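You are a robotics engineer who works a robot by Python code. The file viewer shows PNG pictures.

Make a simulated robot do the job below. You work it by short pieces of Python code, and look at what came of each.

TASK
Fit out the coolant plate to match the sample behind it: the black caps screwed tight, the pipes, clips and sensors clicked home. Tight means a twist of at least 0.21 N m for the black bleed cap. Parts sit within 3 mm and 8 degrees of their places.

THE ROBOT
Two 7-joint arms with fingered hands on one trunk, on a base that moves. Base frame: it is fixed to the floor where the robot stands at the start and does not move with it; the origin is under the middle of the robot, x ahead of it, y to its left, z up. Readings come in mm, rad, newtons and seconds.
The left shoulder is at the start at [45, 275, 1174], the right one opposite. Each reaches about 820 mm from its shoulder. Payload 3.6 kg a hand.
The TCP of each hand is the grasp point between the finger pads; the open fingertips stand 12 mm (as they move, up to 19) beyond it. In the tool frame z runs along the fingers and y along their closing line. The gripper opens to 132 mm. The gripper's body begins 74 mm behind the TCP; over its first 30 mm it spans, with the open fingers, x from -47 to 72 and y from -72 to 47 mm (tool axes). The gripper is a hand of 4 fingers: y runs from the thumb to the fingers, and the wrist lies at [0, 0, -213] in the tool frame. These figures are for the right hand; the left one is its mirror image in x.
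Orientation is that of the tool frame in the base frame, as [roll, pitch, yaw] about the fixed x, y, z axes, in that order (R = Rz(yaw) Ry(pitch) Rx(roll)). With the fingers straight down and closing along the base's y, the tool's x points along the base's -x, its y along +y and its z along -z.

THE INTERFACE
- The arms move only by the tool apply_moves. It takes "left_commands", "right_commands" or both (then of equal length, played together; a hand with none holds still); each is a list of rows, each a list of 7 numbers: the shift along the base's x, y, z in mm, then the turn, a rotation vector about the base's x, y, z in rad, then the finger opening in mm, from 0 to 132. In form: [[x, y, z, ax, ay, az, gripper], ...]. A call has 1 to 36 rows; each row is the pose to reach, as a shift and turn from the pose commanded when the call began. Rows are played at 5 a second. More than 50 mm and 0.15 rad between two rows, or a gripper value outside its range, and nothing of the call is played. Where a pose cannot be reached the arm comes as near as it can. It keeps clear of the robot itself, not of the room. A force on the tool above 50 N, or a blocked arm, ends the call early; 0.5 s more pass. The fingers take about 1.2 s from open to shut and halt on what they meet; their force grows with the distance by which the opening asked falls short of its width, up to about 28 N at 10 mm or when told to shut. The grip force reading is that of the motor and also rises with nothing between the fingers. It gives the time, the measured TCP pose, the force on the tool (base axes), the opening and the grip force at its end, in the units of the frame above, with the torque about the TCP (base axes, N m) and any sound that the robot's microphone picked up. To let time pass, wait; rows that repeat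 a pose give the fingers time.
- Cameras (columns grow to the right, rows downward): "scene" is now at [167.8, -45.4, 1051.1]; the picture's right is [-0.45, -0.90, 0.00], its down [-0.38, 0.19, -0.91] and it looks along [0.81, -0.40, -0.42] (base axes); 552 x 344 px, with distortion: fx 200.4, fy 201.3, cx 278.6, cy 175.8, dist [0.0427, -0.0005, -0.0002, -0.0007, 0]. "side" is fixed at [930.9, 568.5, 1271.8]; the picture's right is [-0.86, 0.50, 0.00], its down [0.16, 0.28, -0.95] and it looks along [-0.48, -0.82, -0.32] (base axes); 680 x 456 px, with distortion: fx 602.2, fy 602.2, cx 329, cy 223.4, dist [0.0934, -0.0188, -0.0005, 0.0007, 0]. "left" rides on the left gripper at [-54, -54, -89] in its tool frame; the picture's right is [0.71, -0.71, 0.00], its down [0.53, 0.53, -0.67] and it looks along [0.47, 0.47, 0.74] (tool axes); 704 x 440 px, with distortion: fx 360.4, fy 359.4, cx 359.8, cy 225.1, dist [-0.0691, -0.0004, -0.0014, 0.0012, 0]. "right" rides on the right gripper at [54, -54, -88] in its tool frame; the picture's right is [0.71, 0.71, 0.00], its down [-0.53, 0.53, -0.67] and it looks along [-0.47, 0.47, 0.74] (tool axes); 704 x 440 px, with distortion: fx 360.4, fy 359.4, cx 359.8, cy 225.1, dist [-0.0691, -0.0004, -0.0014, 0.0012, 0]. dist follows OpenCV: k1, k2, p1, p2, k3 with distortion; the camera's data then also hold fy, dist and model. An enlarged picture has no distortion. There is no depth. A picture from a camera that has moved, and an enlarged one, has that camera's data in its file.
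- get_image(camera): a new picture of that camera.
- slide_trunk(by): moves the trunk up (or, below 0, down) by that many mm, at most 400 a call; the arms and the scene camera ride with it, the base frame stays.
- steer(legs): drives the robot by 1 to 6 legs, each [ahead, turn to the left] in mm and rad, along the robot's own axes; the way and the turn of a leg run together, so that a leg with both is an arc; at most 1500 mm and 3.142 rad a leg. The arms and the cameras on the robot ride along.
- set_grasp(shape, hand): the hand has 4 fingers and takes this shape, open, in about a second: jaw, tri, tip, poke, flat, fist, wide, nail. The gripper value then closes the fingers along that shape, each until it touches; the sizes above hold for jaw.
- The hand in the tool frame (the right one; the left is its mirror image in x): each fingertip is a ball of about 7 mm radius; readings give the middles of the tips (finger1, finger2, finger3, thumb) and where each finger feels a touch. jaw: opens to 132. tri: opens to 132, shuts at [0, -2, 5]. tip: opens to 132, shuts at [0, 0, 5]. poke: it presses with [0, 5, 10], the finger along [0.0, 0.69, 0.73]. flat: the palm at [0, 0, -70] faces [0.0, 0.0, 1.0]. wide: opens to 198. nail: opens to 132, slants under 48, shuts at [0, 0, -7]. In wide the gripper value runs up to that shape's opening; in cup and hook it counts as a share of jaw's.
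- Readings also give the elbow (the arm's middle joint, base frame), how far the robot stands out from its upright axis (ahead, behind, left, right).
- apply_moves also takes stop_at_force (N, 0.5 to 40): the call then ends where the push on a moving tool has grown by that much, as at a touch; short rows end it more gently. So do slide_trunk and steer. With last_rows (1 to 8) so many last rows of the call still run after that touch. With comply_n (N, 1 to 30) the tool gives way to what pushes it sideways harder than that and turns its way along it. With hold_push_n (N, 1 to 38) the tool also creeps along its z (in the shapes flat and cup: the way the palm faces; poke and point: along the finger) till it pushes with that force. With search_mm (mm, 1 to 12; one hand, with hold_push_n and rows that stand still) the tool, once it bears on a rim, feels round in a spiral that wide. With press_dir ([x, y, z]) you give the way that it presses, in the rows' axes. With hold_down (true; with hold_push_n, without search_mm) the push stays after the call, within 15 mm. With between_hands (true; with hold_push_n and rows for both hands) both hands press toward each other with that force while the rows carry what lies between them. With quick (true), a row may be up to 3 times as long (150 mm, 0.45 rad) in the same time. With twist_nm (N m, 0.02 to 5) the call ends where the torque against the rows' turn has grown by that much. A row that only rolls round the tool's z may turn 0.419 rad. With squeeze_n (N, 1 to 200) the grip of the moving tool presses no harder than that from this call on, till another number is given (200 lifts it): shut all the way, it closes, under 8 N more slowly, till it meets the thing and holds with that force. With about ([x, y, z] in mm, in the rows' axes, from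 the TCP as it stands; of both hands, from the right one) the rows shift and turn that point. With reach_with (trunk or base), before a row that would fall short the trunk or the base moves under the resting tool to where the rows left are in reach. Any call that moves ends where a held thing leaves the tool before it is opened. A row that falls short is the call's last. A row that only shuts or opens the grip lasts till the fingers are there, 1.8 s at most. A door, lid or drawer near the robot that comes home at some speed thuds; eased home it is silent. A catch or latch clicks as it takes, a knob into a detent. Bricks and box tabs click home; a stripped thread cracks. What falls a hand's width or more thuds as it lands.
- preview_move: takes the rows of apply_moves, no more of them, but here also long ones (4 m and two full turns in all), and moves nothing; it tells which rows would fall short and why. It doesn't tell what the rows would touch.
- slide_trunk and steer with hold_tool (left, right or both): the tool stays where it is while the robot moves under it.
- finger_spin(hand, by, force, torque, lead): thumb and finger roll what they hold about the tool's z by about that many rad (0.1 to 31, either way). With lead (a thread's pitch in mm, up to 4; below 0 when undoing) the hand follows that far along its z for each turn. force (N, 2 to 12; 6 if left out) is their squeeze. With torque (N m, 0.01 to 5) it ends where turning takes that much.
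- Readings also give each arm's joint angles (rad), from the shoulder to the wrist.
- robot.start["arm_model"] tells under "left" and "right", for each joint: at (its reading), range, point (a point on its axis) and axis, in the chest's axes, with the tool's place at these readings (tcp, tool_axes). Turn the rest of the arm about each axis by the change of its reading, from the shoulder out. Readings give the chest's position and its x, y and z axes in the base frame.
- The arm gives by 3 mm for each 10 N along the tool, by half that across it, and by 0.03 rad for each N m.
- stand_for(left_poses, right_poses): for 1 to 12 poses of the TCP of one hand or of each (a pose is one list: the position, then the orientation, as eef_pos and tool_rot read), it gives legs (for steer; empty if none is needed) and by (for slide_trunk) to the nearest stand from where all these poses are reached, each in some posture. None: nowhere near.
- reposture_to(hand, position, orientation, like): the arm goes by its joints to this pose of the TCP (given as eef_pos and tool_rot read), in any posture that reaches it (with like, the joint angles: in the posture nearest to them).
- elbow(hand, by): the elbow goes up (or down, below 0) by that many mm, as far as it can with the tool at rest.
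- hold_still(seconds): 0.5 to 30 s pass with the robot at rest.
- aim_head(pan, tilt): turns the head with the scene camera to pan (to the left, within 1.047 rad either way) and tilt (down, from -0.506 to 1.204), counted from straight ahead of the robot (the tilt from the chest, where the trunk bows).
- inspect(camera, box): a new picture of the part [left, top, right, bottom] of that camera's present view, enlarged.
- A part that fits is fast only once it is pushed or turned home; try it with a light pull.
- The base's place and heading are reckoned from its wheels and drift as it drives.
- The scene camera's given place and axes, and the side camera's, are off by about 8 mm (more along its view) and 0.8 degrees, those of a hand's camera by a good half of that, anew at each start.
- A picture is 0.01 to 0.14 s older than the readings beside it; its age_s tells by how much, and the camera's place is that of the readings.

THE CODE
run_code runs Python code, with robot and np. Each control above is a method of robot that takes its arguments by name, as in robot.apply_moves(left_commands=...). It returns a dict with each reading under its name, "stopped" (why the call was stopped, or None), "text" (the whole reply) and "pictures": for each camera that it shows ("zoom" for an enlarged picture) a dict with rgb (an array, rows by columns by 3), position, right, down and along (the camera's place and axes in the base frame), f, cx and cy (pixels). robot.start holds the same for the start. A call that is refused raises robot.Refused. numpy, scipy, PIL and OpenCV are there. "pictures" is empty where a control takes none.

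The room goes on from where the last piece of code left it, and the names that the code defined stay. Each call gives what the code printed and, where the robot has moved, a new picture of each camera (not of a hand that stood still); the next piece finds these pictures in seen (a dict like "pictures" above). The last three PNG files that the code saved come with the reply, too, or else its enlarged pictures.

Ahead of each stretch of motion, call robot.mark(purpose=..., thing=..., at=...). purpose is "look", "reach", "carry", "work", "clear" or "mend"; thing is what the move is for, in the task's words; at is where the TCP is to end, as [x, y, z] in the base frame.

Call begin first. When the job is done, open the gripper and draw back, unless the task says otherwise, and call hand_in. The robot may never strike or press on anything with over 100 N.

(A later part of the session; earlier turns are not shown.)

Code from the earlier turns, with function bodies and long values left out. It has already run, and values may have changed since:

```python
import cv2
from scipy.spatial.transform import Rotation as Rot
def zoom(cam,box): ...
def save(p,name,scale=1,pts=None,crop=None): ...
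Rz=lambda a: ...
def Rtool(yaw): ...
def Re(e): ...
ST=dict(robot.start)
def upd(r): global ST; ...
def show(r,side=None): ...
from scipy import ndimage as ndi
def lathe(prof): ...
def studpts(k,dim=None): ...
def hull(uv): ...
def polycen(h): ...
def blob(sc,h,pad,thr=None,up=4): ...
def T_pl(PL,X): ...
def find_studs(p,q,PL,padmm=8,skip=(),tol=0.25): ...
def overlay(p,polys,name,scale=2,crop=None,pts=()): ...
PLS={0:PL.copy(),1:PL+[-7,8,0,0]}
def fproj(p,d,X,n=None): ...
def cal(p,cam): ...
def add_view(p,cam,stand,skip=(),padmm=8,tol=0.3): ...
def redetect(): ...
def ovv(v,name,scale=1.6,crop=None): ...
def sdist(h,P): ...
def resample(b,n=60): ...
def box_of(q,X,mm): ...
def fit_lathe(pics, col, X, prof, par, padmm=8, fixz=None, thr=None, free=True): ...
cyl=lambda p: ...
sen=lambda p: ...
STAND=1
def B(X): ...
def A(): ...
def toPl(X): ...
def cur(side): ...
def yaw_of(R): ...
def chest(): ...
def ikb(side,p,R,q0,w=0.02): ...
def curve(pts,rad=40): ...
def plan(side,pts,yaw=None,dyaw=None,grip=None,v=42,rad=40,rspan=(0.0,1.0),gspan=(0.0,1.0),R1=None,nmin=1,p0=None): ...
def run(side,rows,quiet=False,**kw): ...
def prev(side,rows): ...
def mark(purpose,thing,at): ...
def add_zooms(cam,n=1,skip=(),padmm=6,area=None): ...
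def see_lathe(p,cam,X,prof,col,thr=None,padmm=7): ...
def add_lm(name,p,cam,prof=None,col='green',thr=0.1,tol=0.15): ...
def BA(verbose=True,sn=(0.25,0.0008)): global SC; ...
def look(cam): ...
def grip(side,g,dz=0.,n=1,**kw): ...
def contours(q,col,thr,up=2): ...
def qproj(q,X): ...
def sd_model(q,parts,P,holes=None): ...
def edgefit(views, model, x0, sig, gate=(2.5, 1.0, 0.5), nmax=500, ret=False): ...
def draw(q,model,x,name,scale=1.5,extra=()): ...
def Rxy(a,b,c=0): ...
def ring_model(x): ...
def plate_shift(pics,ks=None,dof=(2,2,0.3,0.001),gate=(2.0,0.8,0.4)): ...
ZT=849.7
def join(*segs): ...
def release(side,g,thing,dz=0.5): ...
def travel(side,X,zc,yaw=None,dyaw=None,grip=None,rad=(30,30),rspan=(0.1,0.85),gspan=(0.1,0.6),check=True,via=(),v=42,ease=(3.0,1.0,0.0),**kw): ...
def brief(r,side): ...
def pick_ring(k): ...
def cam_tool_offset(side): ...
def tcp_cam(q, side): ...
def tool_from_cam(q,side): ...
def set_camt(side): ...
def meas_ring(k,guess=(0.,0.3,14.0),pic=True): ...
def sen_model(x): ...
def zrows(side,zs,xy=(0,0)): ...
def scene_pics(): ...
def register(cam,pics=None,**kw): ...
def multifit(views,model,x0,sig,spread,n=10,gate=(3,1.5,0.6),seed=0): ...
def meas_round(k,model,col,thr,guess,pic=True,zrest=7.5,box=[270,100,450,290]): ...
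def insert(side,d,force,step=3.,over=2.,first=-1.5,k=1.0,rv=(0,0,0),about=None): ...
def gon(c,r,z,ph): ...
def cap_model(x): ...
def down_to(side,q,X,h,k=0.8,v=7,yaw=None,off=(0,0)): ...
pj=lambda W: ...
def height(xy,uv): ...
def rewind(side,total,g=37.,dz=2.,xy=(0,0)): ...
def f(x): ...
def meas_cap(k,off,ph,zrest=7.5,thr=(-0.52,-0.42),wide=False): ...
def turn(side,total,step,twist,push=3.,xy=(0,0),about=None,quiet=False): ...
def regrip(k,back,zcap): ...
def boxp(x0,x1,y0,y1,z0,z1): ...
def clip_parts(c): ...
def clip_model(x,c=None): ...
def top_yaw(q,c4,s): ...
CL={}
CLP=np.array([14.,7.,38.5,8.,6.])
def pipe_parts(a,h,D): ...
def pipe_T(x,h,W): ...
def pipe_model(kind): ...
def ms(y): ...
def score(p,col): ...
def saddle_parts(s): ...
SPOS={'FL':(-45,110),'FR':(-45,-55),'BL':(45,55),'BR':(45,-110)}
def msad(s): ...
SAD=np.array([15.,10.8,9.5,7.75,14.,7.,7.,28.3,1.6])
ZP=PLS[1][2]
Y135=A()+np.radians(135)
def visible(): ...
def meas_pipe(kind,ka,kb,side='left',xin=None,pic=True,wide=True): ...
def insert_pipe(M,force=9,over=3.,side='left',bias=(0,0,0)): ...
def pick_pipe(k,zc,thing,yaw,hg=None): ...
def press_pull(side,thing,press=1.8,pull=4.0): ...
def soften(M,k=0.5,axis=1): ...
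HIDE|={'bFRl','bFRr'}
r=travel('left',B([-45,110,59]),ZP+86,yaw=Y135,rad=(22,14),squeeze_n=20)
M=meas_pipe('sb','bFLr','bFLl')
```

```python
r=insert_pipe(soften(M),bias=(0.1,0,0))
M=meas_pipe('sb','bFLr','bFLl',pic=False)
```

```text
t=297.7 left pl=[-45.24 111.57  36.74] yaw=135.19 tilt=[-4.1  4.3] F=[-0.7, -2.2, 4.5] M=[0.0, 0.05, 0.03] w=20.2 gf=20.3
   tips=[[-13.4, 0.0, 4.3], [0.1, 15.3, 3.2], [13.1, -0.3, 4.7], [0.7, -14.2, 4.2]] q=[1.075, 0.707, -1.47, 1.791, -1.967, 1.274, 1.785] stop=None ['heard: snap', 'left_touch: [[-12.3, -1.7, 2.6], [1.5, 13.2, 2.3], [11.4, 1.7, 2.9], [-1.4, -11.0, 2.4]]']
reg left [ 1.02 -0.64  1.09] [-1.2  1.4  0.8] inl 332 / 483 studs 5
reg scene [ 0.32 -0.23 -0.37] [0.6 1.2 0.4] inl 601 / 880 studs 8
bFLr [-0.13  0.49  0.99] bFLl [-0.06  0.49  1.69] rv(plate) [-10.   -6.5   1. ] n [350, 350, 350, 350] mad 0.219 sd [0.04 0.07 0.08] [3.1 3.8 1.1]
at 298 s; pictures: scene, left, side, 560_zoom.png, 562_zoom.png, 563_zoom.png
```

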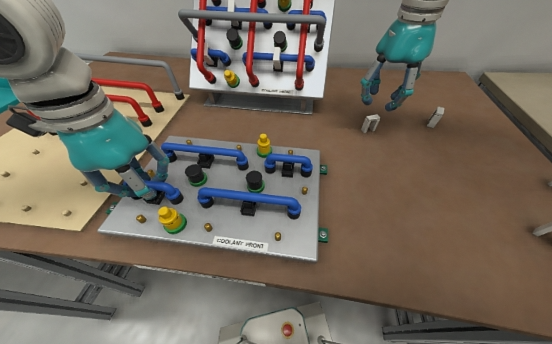

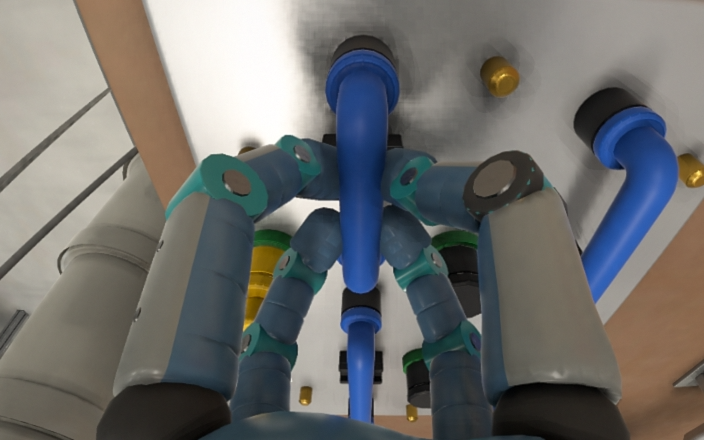

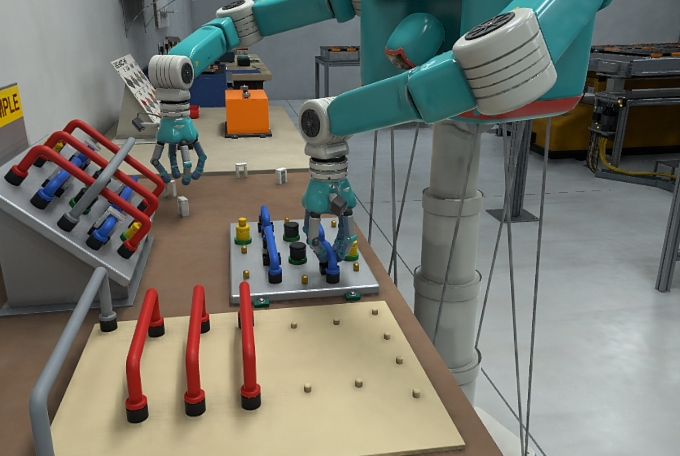

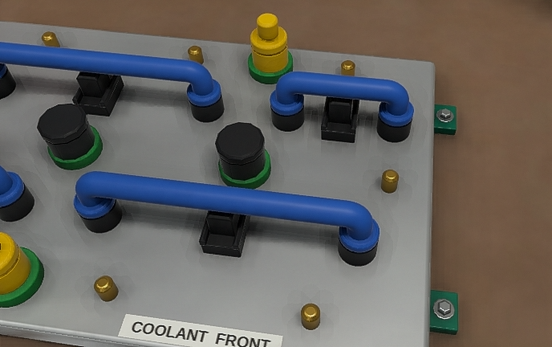

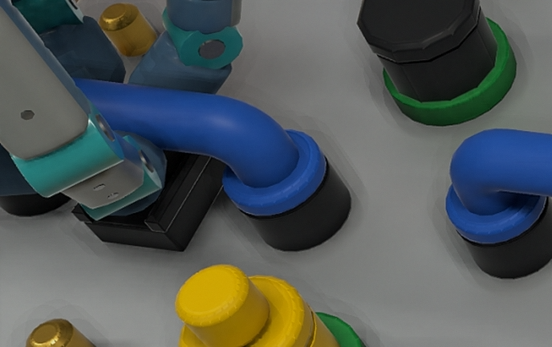

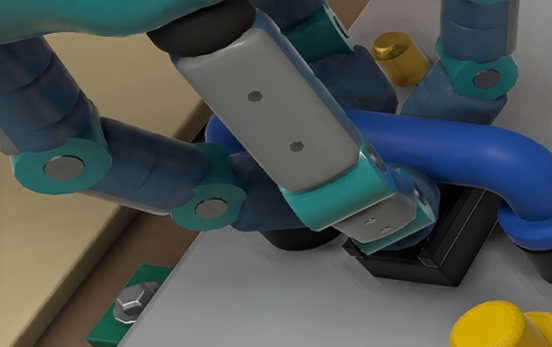

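```python
r=press_pull('left','blue pipe',press=2.5)
assert r['left_contact_force'][2]<-1.5
HIDE|={'bFLl','bFLr'}
release('left',38,'blue pipe',dz=float(-0.5+0.25*r['left_contact_force'][2]))
tgt=B([70,345,190]); mark('clear','blue pipe',tgt); P,R=cur('left')
rows=plan('left',[P+[0,0,60],tgt],yaw=Y135,rad=40)
if prev('left',rows): r=run('left',rows)
save(zoom('scene',[110,125,320,250]),'a.png',2); save(zoom('side',[225,195,375,295]),'b.png',1.6)
```

```text
t=298.8 left pl=[-44.88 110.64  36.54] yaw=135.19 tilt=[-2.3  5.1] F=[-2.9, 2.0, 7.3] M=[0.0, 0.02, 0.01] w=20.4 gf=19.8
   tips=[[-13.4, 0.0, 4.3], [0.1, 15.3, 3.2], [13.1, -0.3, 4.7], [0.4, -12.8, 4.7]] q=[1.075, 0.703, -1.47, 1.785, -1.969, 1.276, 1.785] stop=None ['left_touch: [[-11.9, -2.0, 3.0], [2.2, 13.3, 1.7], [10.7, 2.1, 2.6], [-2.1, -10.9, 1.7]]']
t=300.3 left pl=[-44.95 110.82  37.04] yaw=135.19 tilt=[-2.7  6. ] F=[-2.1, -1.0, -0.4] M=[-0.02, 0.02, 0.03] w=20.2 gf=20.0
   tips=[[-13.4, 0.0, 4.3], [0.1, 15.3, 3.2], [13.1, -0.3, 4.7], [0.4, -12.8, 4.7]] q=[1.075, 0.707, -1.47, 1.789, -1.965, 1.276, 1.784] stop=None ['left_mean force: [-1.9, -2.03, -0.25]', 'left_touch: [[-12.1, -1.6, 2.5], [2.6, 13.0, 1.7], [11.0, 1.9, 3.0], [-2.6, -11.0, 2.8]]']
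t=301.4 left pl=[-44.87 111.17  37.44] yaw=135.19 tilt=[-1.7  8.7] F=[-3.2, -0.3, -1.7] M=[0.01, 0.06, 0.05] w=20.2 gf=20.1
   tips=[[-13.4, 0.0, 4.3], [0.1, 15.3, 3.2], [13.1, -0.3, 4.7], [0.4, -12.8, 4.7]] q=[1.075, 0.705, -1.468, 1.787, -1.963, 1.278, 1.784] stop=None ['left_touch: [[-12.6, -1.4, 3.6], [2.0, 12.1, 2.4], [10.9, 2.6, 2.3], [-1.9, -11.4, 3.4]]']
11 rows: every row is in reach
t=305.6 left pl=[ 67.58 343.79 189.84] yaw=135.19 tilt=[0.7 1. ] F=[-0.1, 0.4, 0.0] M=[-0.03, 0.0, 0.0] w=38.5 gf=0.0
   tips=[[-26.4, 0.6, 5.5], [-0.3, 25.6, 5.1], [26.6, 0.6, 5.4], [-0.5, -26.4, 5.2]] q=[1.306, 0.895, -1.286, 1.138, -1.564, 1.45, 0.932] stop=None []
at 306 s; pictures: scene, left, side, a.png, b.png
```

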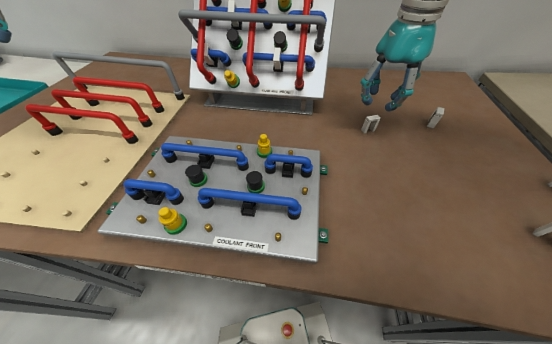

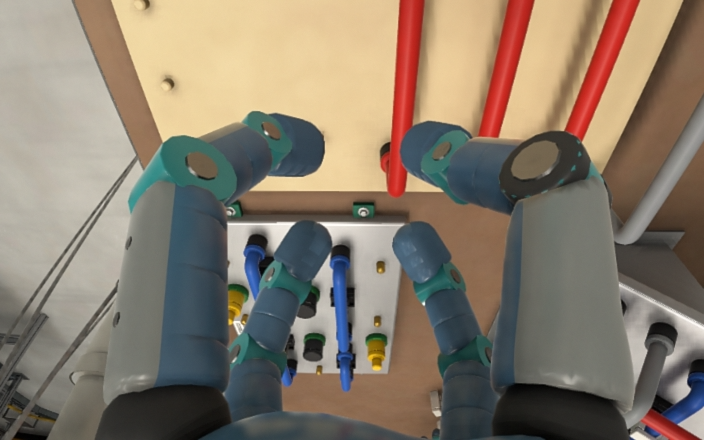

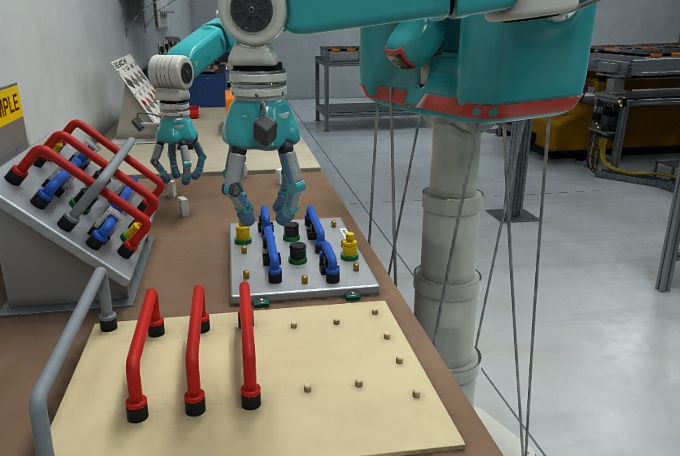

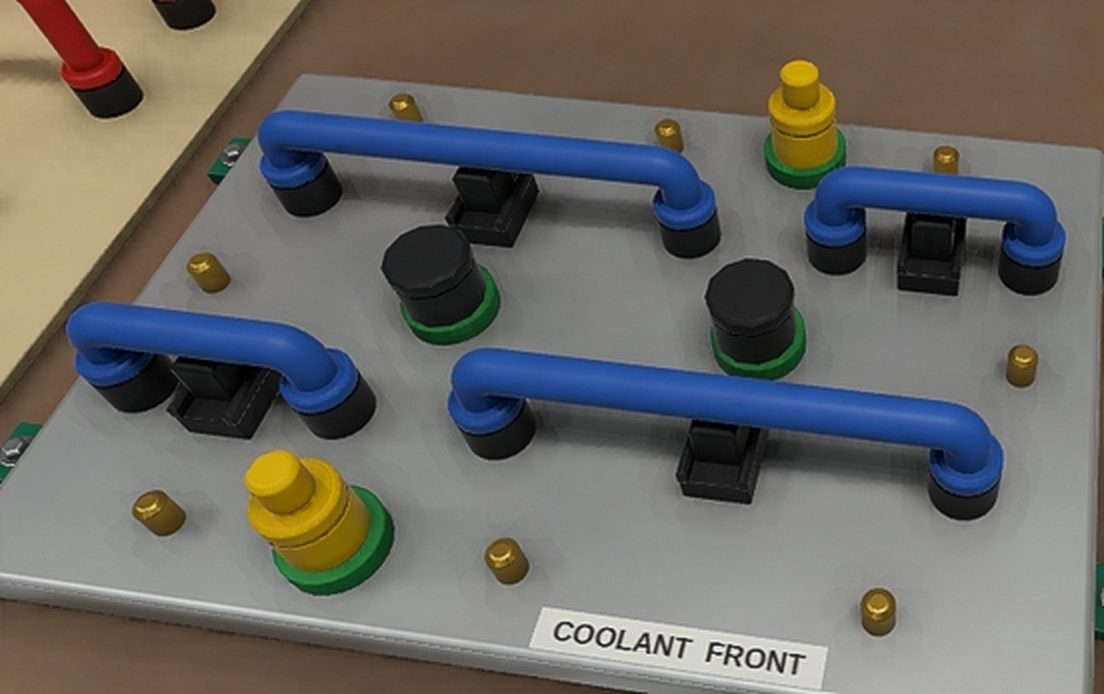

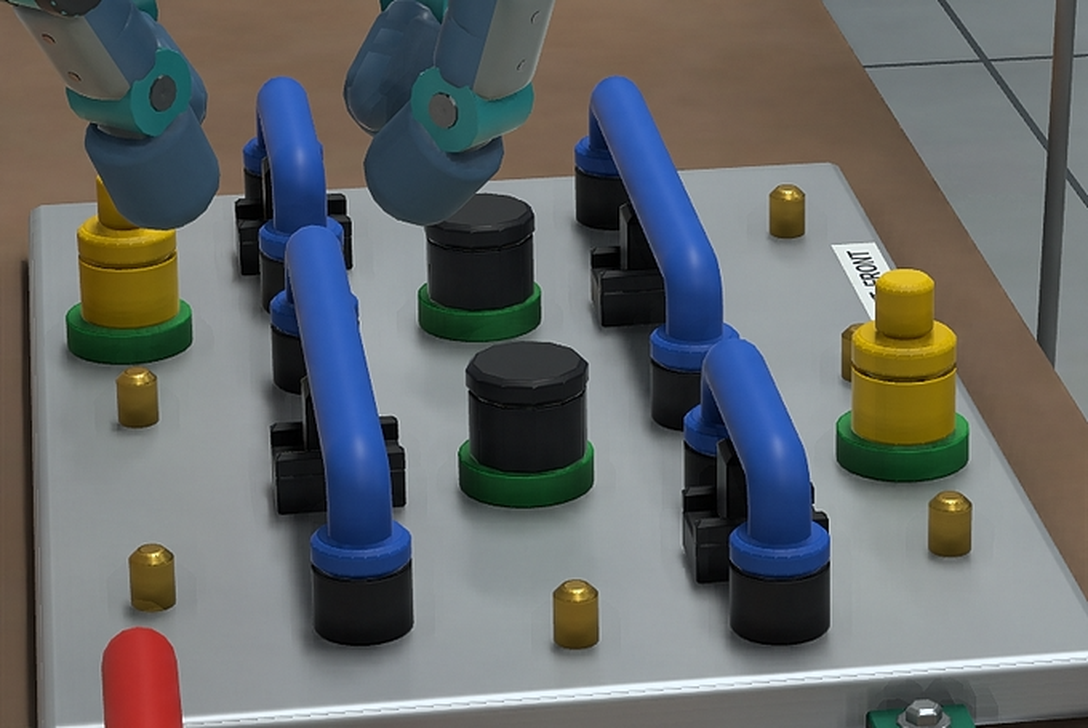

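```python
def clip_hover(k,yaw_rel,zc):
    X=CL[k][:3].copy(); X[2]=ZT; mark('reach','white clip',X+[0,0,40.5])
    yw=CL[k][5]+np.radians(yaw_rel)
    if cur('right')[0][2]>zc-5 and np.linalg.norm(cur('right')[0][:2]-X[:2])<30:
        rows=plan('right',[X+[0,0,62]],yaw=yw,grip=40,v=15); rows+=[rows[-1][:2]+[rows[-1][2]-e]+rows[-1][3:] for e in (2,4)]; run('right',rows)
    else: travel('right',X+[0,0,58],zc,yaw=yw,grip=40,rad=(15,18),ease=(2.0,0.0))
    q=cal(zoom('right',[270,80,450,270]),'right')
    x0=np.r_[X,0,0,CL[k][5]]
    x,info=edgefit([(q,contours(q,'clip',0.76))],clip_model,x0,[2,2,0.5,.002,.002,.05],gate=(3.5,1.5,0.6)); print('clip',toPl(x[:3]),round(np.degrees(x[5]-A()),2),'was',toPl(X),round(np.degrees(CL[k][5]-A()),2),info['mad'],info['n'])
    draw(q,clip_model,x,'a.png',1.3); return q,x
q,xq=clip_hover('clip_a',-45,ZT+60)
```

```text
t=307.8 right pl=[ 214.22 -285.7    41.84] yaw=67.29 tilt=[-3.2 -3.3] F=[-0.3, 0.2, 0.6] M=[-0.01, 0.0, -0.01] w=41.2 gf=0.1
   tips=[[27.5, -0.5, 5.1], [0.3, 26.7, 5.5], [-25.8, 0.2, 5.5], [-0.6, -25.7, 4.5]] q=[0.96, 0.888, -1.23, 1.417, -1.84, 1.262, 1.473] stop=None []
clip [ 212.45 -285.95  -16.03] 112.72 was [ 213.31 -286.36  -15.96] 112.14 0.032 [500]
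at 308 s; pictures: scene, right, side, a.png
```

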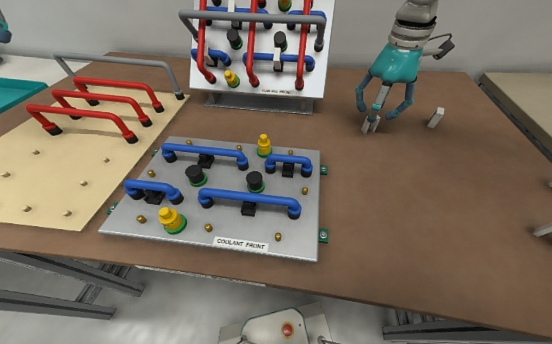

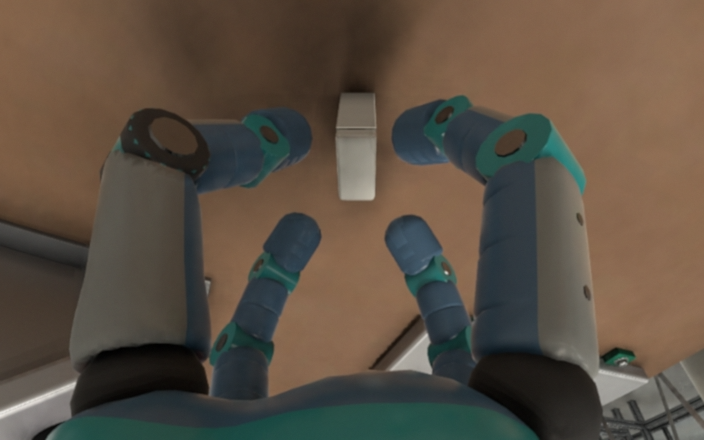

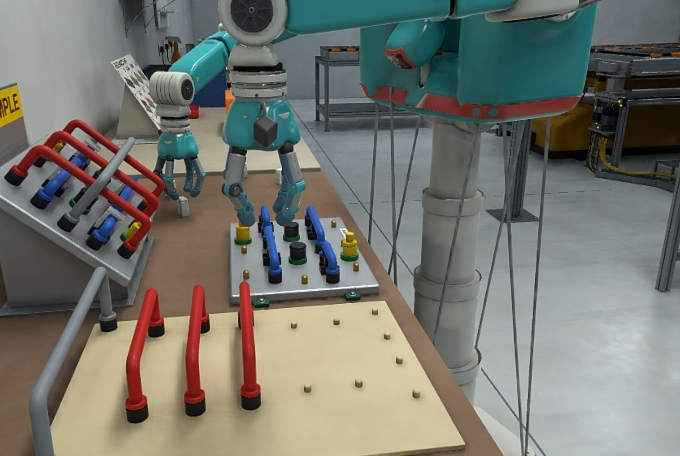

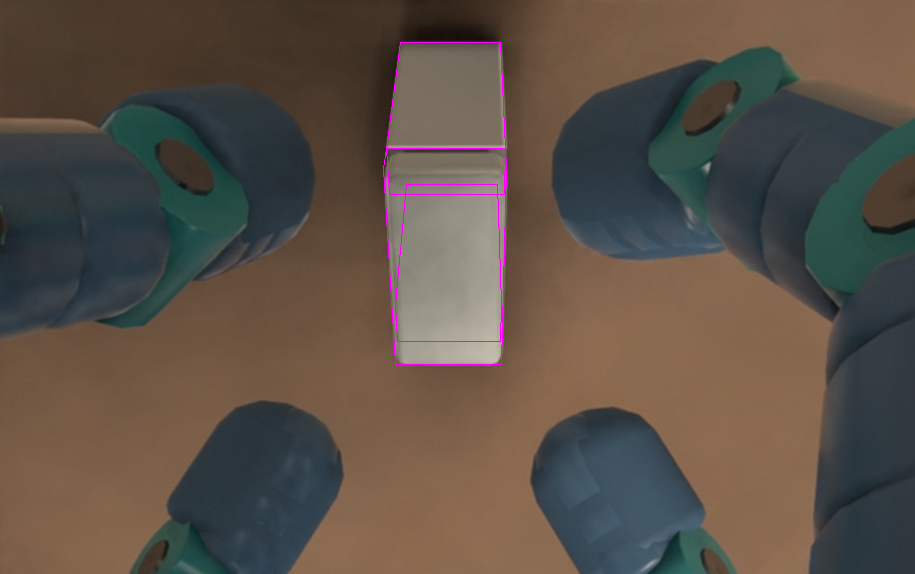

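```python
def clip_grasp(q,xq,yaw_rel):
    down_to('right',q,xq[:3],40.3,yaw=xq[5]+np.radians(yaw_rel),v=7,k=0.9)
    q=cal(zoom('right',[270,100,450,290]),'right')
    x,info=edgefit([(q,contours(q,'clip',0.76))],clip_model,xq,[2,2,1,.002,.002,.03],gate=(3,1.5,0.6)); P=tcp_cam(q,'right'); e=x[:3]+[0,0,40.3]-P; print('left to centre',e,info['mad'])
    e=np.clip(e*[0.8,0.8,0.6],-2,2)
    r=run('right',[[float(e[0]),float(e[1]),float(e[2]),0,0,0,30.],[float(e[0]),float(e[1]),float(e[2]),0,0,0,0.]],squeeze_n=12,quiet=True)
    r=grip('right',0,n=1)
    q=cal(zoom('right',[270,100,450,290]),'right'); P=tcp_cam(q,'right'); R=tool_from_cam(q,'right')
    x,info=edgefit([(q,contours(q,'clip',0.76))],clip_model,np.r_[P[:2],x[2],0,0,x[5]],[2,2,1.5,.03,.03,.05],gate=(2.5,1.2,0.6)); print('in hand',R.T@(x[:3]-P),x[3:5],np.degrees(x[5]-yaw_of(R)),info['mad'])
    draw(q,clip_model,x,'a.png',1.3); return R.T@(x[:3]-P),x[5]-yaw_of(R)
cin=clip_grasp(q,xq,-45)
```

```text
corr [ -1.12   0.14 -17.69]
left to centre [1.04 0.12 0.23] 0.052
t=310.6 right pl=[ 213.4  -285.8    23.84] yaw=67.69 tilt=[-1.7 -6.1] F=[-0.1, 0.4, -0.2] M=[-0.03, 0.0, 0.04] w=29.5 gf=11.7
   tips=[[16.2, -0.4, 1.6], [0.2, 16.4, 2.5], [-15.6, 0.6, 2.9], [-0.1, -16.1, 3.3]] q=[0.939, 0.864, -1.241, 1.381, -1.855, 1.232, 1.452] stop=None ['right_mean force: [-0.24, 0.0, -0.09]', 'right_touch: [[12.5, -3.3, 2.7], [-2.9, 13.0, 3.4], [-13.2, 3.1, 3.8], [3.7, -12.5, 3.3]]']
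in hand [ 0.28 -0.46 39.41] [-0.  0.] 45.73840925672986 0.033
at 311 s; pictures: scene, right, side, a.png
```

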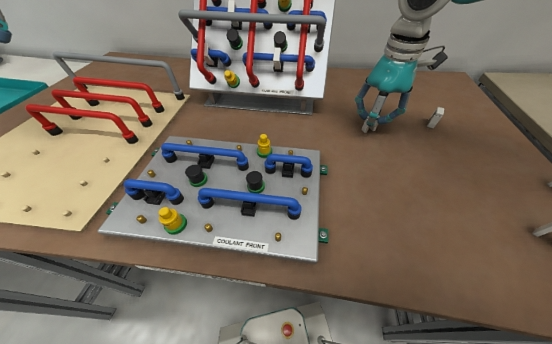

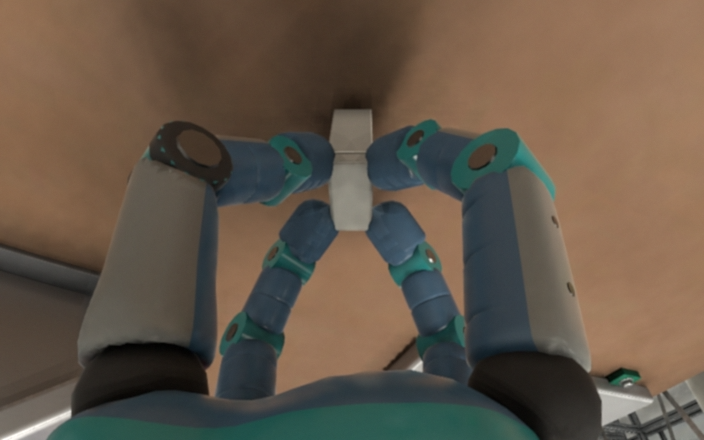

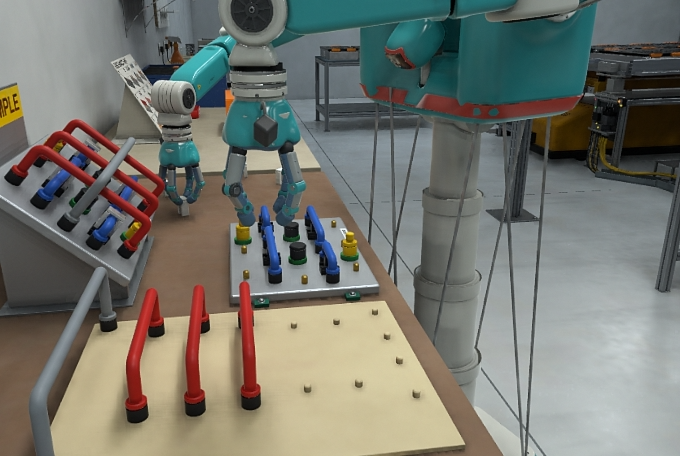

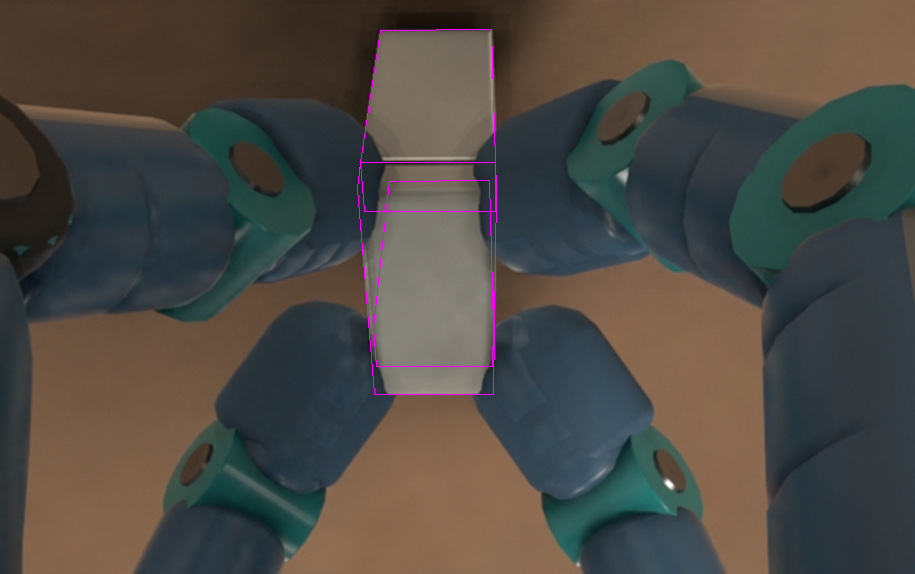

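```python
def box_edges(b):
    x0,x1,y0,y1,z0,z1=b; V=boxp(*b); E=[]
    for i in range(8):
        for ax,bit in enumerate((4,2,1)):
            if not i&bit:
                ns=[np.eye(3)[a]*(1 if i&bb else -1) for a,bb in enumerate((4,2,1)) if a!=ax]; E.append((V[i],V[i|bit],ns))
    return E
def clip_boxes(): L,W,H,G,t=CLP; return [(-L,-G,-W,W,0,H-t),(G,L,-W,W,0,H-t),(-L+.2,L-.2,-W+.2,W-.2,H-t,H-.3)]
def hit_box(o,d,b,tmax):
    lo,hi=np.array(b[0::2])+0.15,np.array(b[1::2])-0.15; d=np.where(np.abs(d)<1e-9,1e-9,d); t0=(lo-o)/d; t1=(hi-o)/d
    tn=np.minimum(t0,t1).max(-1); tf=np.maximum(t0,t1).min(-1); return (tn<tf)&(tn<tmax)&(tf>0)
def clipT(x,W): R=Rxy(x[3],x[4])@Rz(x[5]); o=np.array([0,0,38.]); return (np.atleast_2d(W)-o)@R.T+o+x[:3]
def wirefit(pics,x0,sig,gates=(1.5,0.9,0.5)):
    x0=np.array(x0,float); x=x0.copy(); sig=np.array(sig,float); bx=clip_boxes(); G=[]
    for q in pics:
        a=cv2.GaussianBlur(q['rgb'].astype(np.float32),(0,0),0.8); lum=np.log(a.mean(2)+8)
        fing=cv2.dilate((((a[...,2]-a[...,0])/(a.sum(2)+30)*3>0.16)|((a[...,1]-a[...,0])/(a.sum(2)+30)*3>0.2)).astype(np.uint8),np.ones((5,5),np.uint8))
        G.append((lum,fing))
    for g in gates:
        R=Rxy(x[3],x[4])@Rz(x[5]); obs=[]
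        for q,(lum,fing) in zip(pics,G):
            cl=R.T@(q['position']-x[:3]-[0,0,38.])+[0,0,38.]; Pm=[];Nn=[];Uv=[];Wt=[]
            s=((x[:3]+[0,0,19]-q['position'])@q['along'])/q['f']
            for b in bx:
                for p0,p1,ns in box_edges(b):
                    v=[(cl-(p0+p1)/2)@n>0 for n in ns]
                    if v[0]==v[1]: continue
                    if abs(p0[2]-32.5)<.1 and abs(p1[2]-32.5)<.1 and b[4]==0: continue
                    L=np.linalg.norm(p1-p0); ts=(np.arange(int(L))+.5)/int(L); pts=p0+np.outer(ts,p1-p0)
                    d=pts-cl; dl=np.linalg.norm(d,axis=1); ok=np.ones(len(pts),bool)
                    for b2 in bx: ok&=~hit_box(cl,d/dl[:,None],b2,dl)
                    uv=qproj(q,clipT(x,pts)); e=np.diff(qproj(q,clipT(x,[p0,p1])),axis=0)[0]; n=np.array([e[1],-e[0]])/np.linalg.norm(e)
                    ks=np.arange(-g/s-1,g/s+1.01,0.25)
                    for pt,u,o_ in zip(pts,uv,ok):
                        if not o_ or not(3<u[0]<lum.shape[1]-4 and 3<u[1]<lum.shape[0]-4): continue
                        S=u+np.outer(ks,n)
                        if ndi.map_coordinates(fing,S[:,::-1].T,order=0,mode='nearest').mean()>0.5: continue
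                        pr=ndi.map_coordinates(lum,S[:,::-1].T,order=1,mode='nearest'); gr=np.abs(pr[8:]-pr[:-8]); kk=ks[4:-4]
                        i=np.argmax(gr*np.exp(-0.5*(kk*s/g)**2))
                        if gr[i]<0.05 or i==0 or i==len(gr)-1: continue
                        Pm.append(pt);Nn.append(n);Uv.append(u+kk[i]*n);Wt.append(min(1,gr[i]/0.15))
            if Pm: obs.append((q,np.array(Pm),np.array(Nn),np.array(Uv),np.array(Wt),s))
        f=lambda x:np.concatenate([((qproj(q,clipT(x,Pm))-Uv)*Nn).sum(1)*s for q,Pm,Nn,Uv,Wt,s in obs]); W0=np.concatenate([o[4] for o in obs])
        for it in range(5):
            r=f(x); h=np.r_[[.03]*3,[.001]*3]; J=np.array([(f(x+np.eye(6)[i]*h[i])-r)/h[i] for i in range(6)]).T
            w=W0/(1+(r/(g/3))**2)**2/0.15**2/4; Hs=J.T@(J*w[:,None])+np.diag(1/sig**2); x=x-np.linalg.solve(Hs,J.T@(w*r)+(x-x0)/sig**2)
    return x,dict(n=[len(o[1]) for o in obs],mad=round(float(np.median(np.abs(f(x)))),3),sd=np.sqrt(np.diag(np.linalg.inv(Hs))))
def reg_blue(fix,p,cam):
    return fix
def meas_clip(s,cin,pic=True):
    p=look('right'); zz=zoom('right',[275,70,435,250])
    fr=register('right',ks=visible(),pics=[p],sig=(1.5,1.5,1,0.002,0.002,0.002),gate=(3,1.5,0.8,0.5)); fh=register('scene',ks=visible())
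    qz=fr(zz); P=tcp_cam(qz,'right'); R=tool_from_cam(qz,'right'); X=P+R@cin[0]; tl=Rot.from_matrix(R@Rtool(yaw_of(R)).T).as_rotvec()
    x0=np.r_[X,tl[0],tl[1],cin[1]+yaw_of(R)]
    x1,i1=wirefit([qz],x0,[0.7,0.7,0.7,0.02,0.02,0.02])
    zh=fh(zoom('scene',box_of(cal(look('scene'),'scene'),X+[0,0,12],42)))
    x,i2=wirefit([qz,zh],x1,[1,1,1,0.03,0.03,0.03],gates=(1.2,0.8,0.5))
    T=B([*SPOS[s],10.]); F=clipT(x,[0,0,0])[0]; Rp=Rxy(x[3],x[4])@Rz(x[5]); ty=A()+np.round((x[5]-A())/np.pi)*np.pi
    rv=Rot.from_matrix(Rz(ty)@Rp.T).as_rotvec(); o=np.array([*SPOS[s],10.])
    print('by tool',toPl(X)-o,'hand',toPl(clipT(x1,[0,0,0])[0])-o,'both',toPl(F)-o,'rv(plate)',np.round(Rz(-A())@rv*1000,1),i2['n'],i2['mad'])
    if pic:
        ex=[T_pl(PLS[STAND],W+[*SPOS[s],0]) for W in saddle_parts(SAD)]; draw(qz,clip_model,x,'a.png',1.4,extra=ex); draw(zh,clip_model,x,'b.png',1.6,extra=ex)
    return dict(d=T-F,rv=rv,about=F-P,x=x)
def carry_clip(s,cin,via=()):
    mark('carry','white clip',B([*SPOS[s],49.5])); P,R=cur('right')
    yw=A()-cin[1]; yw+=np.round((Y135-yw)/np.pi)*np.pi; off=Rtool(yw)@cin[0]
    return travel('right',B([*SPOS[s],47])-off,ZP+98,yaw=yw,rad=(25,6),ease=(1.5,0.5,0.),via=via)
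r=carry_clip('BL',cin)
M=meas_clip('BL',cin)
```

```text
t=314.5 right pl=[42.73 54.1  86.84] yaw=134.16 tilt=[5.2 8.3] F=[0.7, 0.3, 0.0] M=[-0.01, -0.04, 0.0] w=28.7 gf=11.9
   tips=[[14.9, -0.4, 2.7], [0.2, 16.4, 2.5], [-15.6, 0.6, 2.9], [-0.1, -16.1, 3.3]] q=[1.332, 0.01, -1.36, 0.967, -1.81, 1.381, 0.791] stop=None ['right_touch: [[12.1, -3.5, 3.1], [-2.8, 12.8, 3.4], [-13.4, 3.1, 4.4], [3.1, -12.7, 3.0]]']
reg right [-0.44 -0.65 -0.2 ] [ 0.2 -1.1  0.2] inl 166 / 233 studs 4
reg scene [ 0.17  0.06 -0.27] [-0.   0.9 -0.1] inl 535 / 838 studs 8
by tool [-1.81 -0.43 38.35] hand [-1.23 -0.54 38.07] both [-1.07 -0.3  38.42] rv(plate) [-6.7 -3.9 -8.9] [53, 74] 0.073
at 314 s; pictures: scene, right, side, a.png, b.png
```

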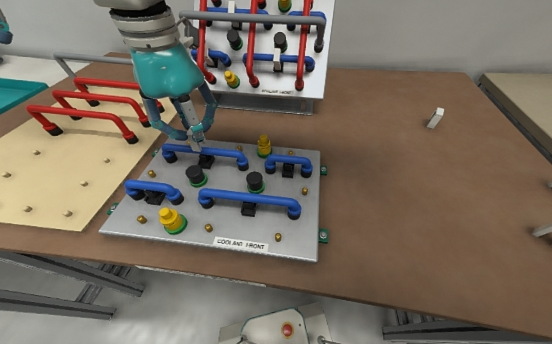

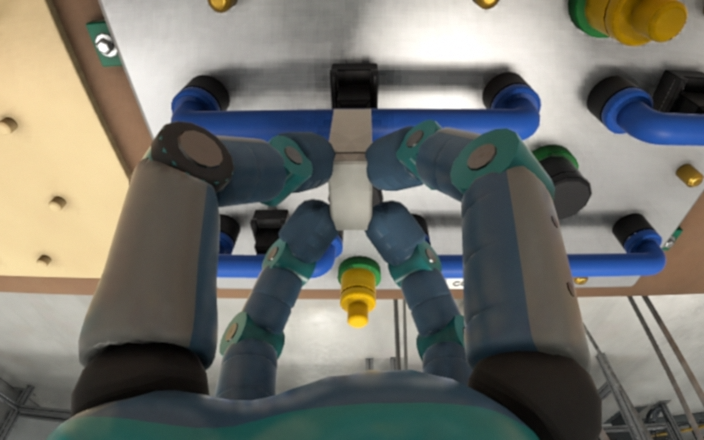

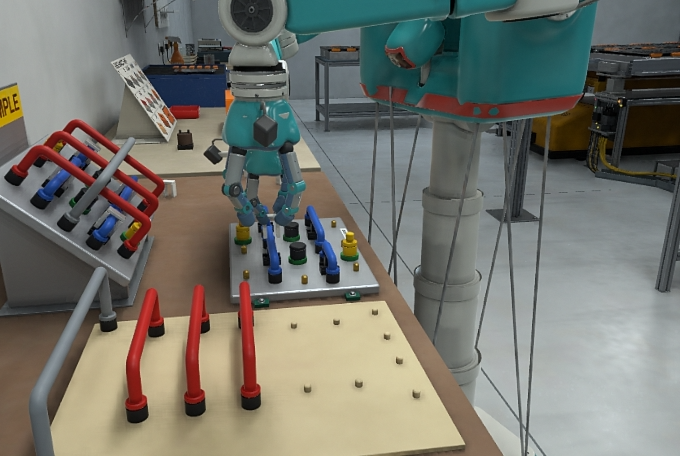

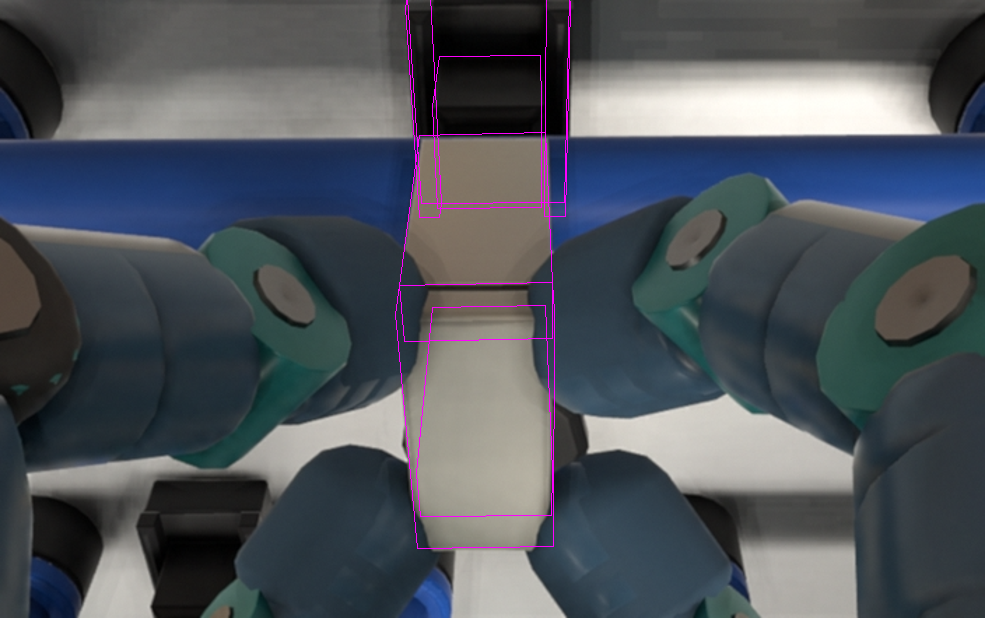

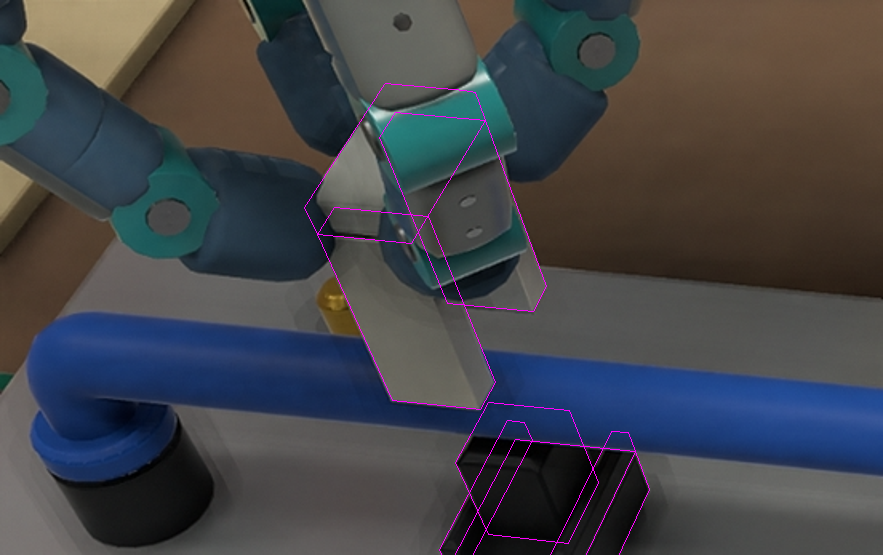

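```python
def insert_clip(M,force=5,over=2.0,bias=(0,0,0),step=4.):
    return insert('right',M['d']+Rz(A())@np.array(bias,float),force,step=step,over=over,first=-1.0,rv=M['rv']*0.8,about=M['about'])
r=insert_clip(M,bias=(-0.3,-0.1,0))
M=meas_clip('BL',cin)
```

```text
t=317.7 right pl=[45.05 55.31 50.14] yaw=133.98 tilt=[-4.9  4. ] F=[-0.6, -1.6, 3.5] M=[-0.03, -0.01, 0.01] w=28.6 gf=12.4
   tips=[[14.9, -0.4, 2.7], [0.2, 16.4, 2.5], [-15.6, 0.6, 2.9], [-0.1, -16.1, 3.3]] q=[1.286, -0.056, -1.396, 0.834, -1.829, 1.319, 0.733] stop=stopped in row 12 (right hand): the force on the tool changed by as much as was asked; the commanded pose now  ['heard: snap', 'right_touch: [[13.6, -1.7, 4.1], [-3.2, 12.9, 4.3], [-12.0, 3.5, 4.9], [2.9, -12.7, 3.8]]']
reg right [-0.27  0.29  0.1 ] [ 0.1  0.2 -0.1] inl 129 / 160 studs 2
reg scene [ 0.3  -0.02 -0.22] [0.1 1.1 0.4] inl 593 / 880 studs 8
by tool [-0.02 -0.12  0.74] hand [-0.01 -0.08  1.23] both [ 0.04 -0.23  1.41] rv(plate) [  7.7 -16.4   0. ] [89, 70] 0.048
at 318 s; pictures: scene, right, side, a.png, b.png
```

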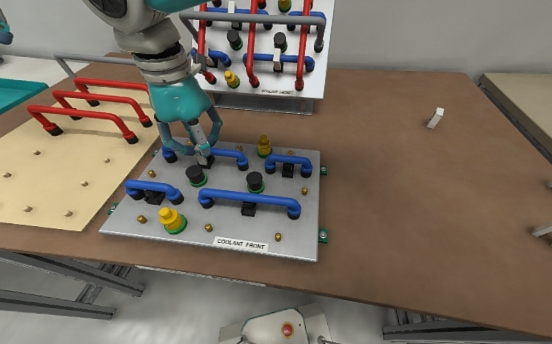

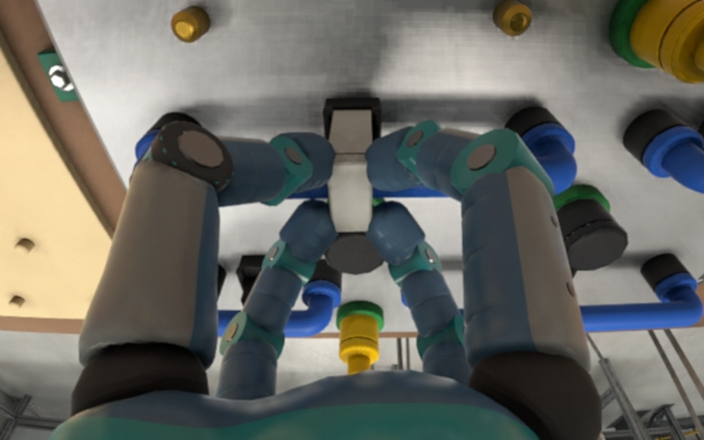

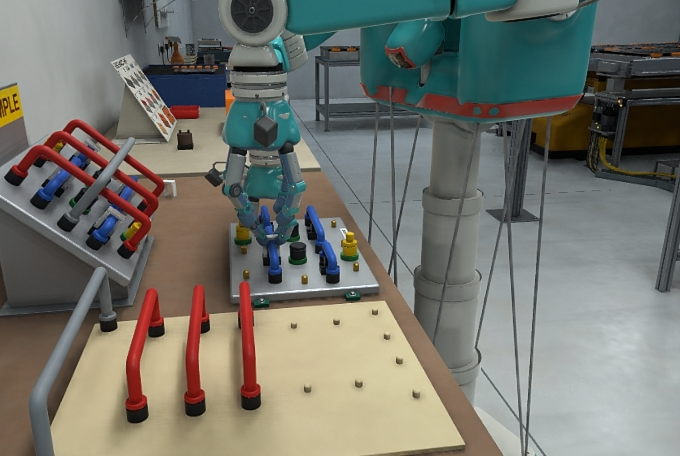

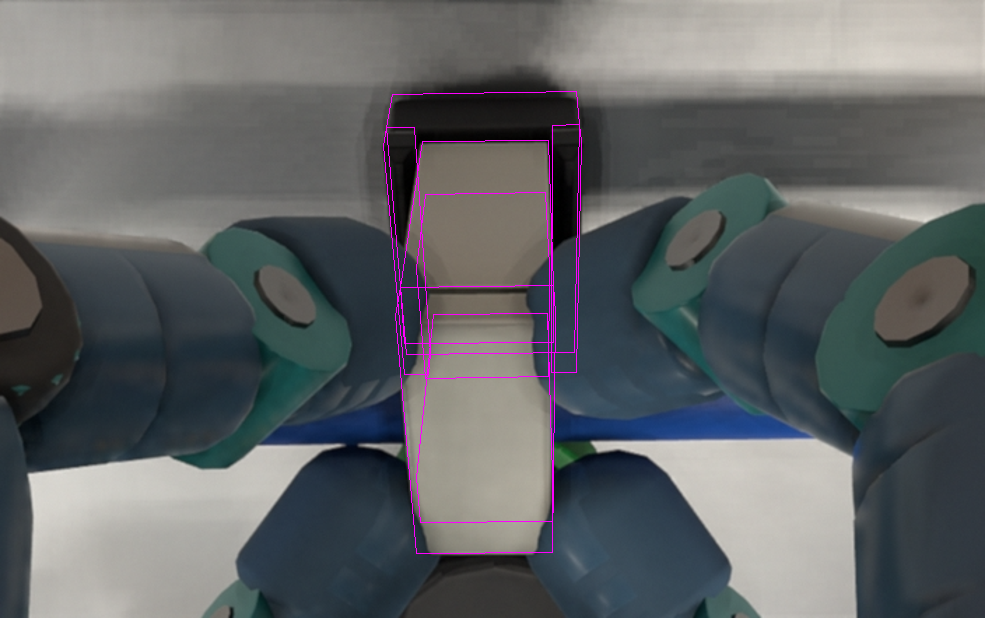

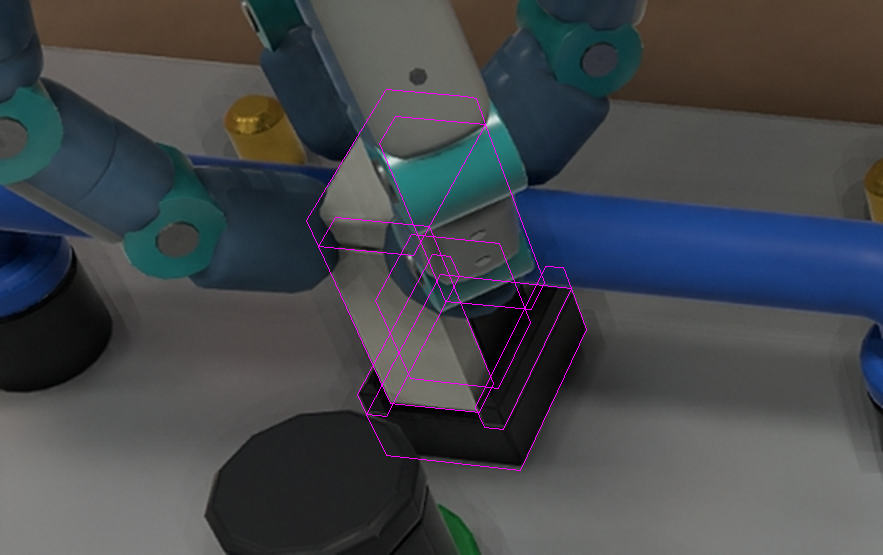

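```python
r=press_pull('right','white clip',press=1.6,pull=3.0)
M=meas_clip('BL',cin,pic=False)
assert r['right_contact_force'][2]<-1.5
release('right',38,'white clip',dz=float(-0.3+0.25*r['right_contact_force'][2]))
q,xq=clip_hover('clip_b',-45,ZP+76)
```

```text
t=318.8 right pl=[44.96 55.27 50.04] yaw=133.98 tilt=[-4.   4.4] F=[-0.6, 0.9, 4.1] M=[-0.01, -0.01, 0.05] w=29.1 gf=11.8
   tips=[[14.9, -0.4, 2.7], [0.2, 16.4, 2.5], [-15.6, 0.6, 2.9], [-0.1, -16.1, 3.3]] q=[1.285, -0.054, -1.396, 0.834, -1.829, 1.318, 0.731] stop=None ['right_touch: [[12.9, -0.6, 4.5], [-2.7, 13.5, 3.8], [-12.7, 3.2, 5.3], [3.9, -13.2, 2.7]]']
t=320.3 right pl=[44.9  55.14 50.44] yaw=133.98 tilt=[-4.   4.4] F=[-1.3, 2.5, -2.5] M=[0.01, -0.02, 0.02] w=28.3 gf=12.6
   tips=[[14.9, -0.4, 2.7], [0.2, 16.4, 2.5], [-15.6, 0.6, 2.9], [-0.1, -16.1, 3.3]] q=[1.286, -0.051, -1.396, 0.841, -1.827, 1.319, 0.737] stop=None ['right_mean force: [-0.85, 2.77, -2.57]', 'right_touch: [[11.7, -3.3, 4.2], [-2.8, 12.7, 4.8], [-12.4, 3.8, 5.6], [3.5, -12.1, 3.6]]']
reg right [-0.3   0.26  0.2 ] [ 0.   0.2 -0.2] inl 131 / 160 studs 2
reg scene [ 0.3  -0.14 -0.22] [0.4 1.2 0.4] inl 585 / 880 studs 8
by tool [-0.18 -0.18  1.  ] hand [-0.02 -0.06  1.19] both [ 0.04 -0.2   1.42] rv(plate) [  5.  -12.3  -1.2] [89, 71] 0.062
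t=325.9 right pl=[ 257.53 -441.64   41.14] yaw=112.38 tilt=[-3.1  2.5] F=[0.8, 0.5, -0.2] M=[0.02, 0.0, -0.01] w=39.3 gf=0.1
   tips=[[27.4, 0.1, 6.7], [0.0, 26.1, 4.9], [-25.7, 0.2, 4.3], [0.0, -25.5, 5.1]] q=[0.908, 1.129, -1.286, 1.265, -1.632, 1.122, 0.281] stop=None []
clip [ 254.22 -438.34  -16.41] 157.78 was [ 255.81 -438.97  -15.96] 157.46 0.088 [500]
at 326 s; pictures: scene, right, side, a.png
```

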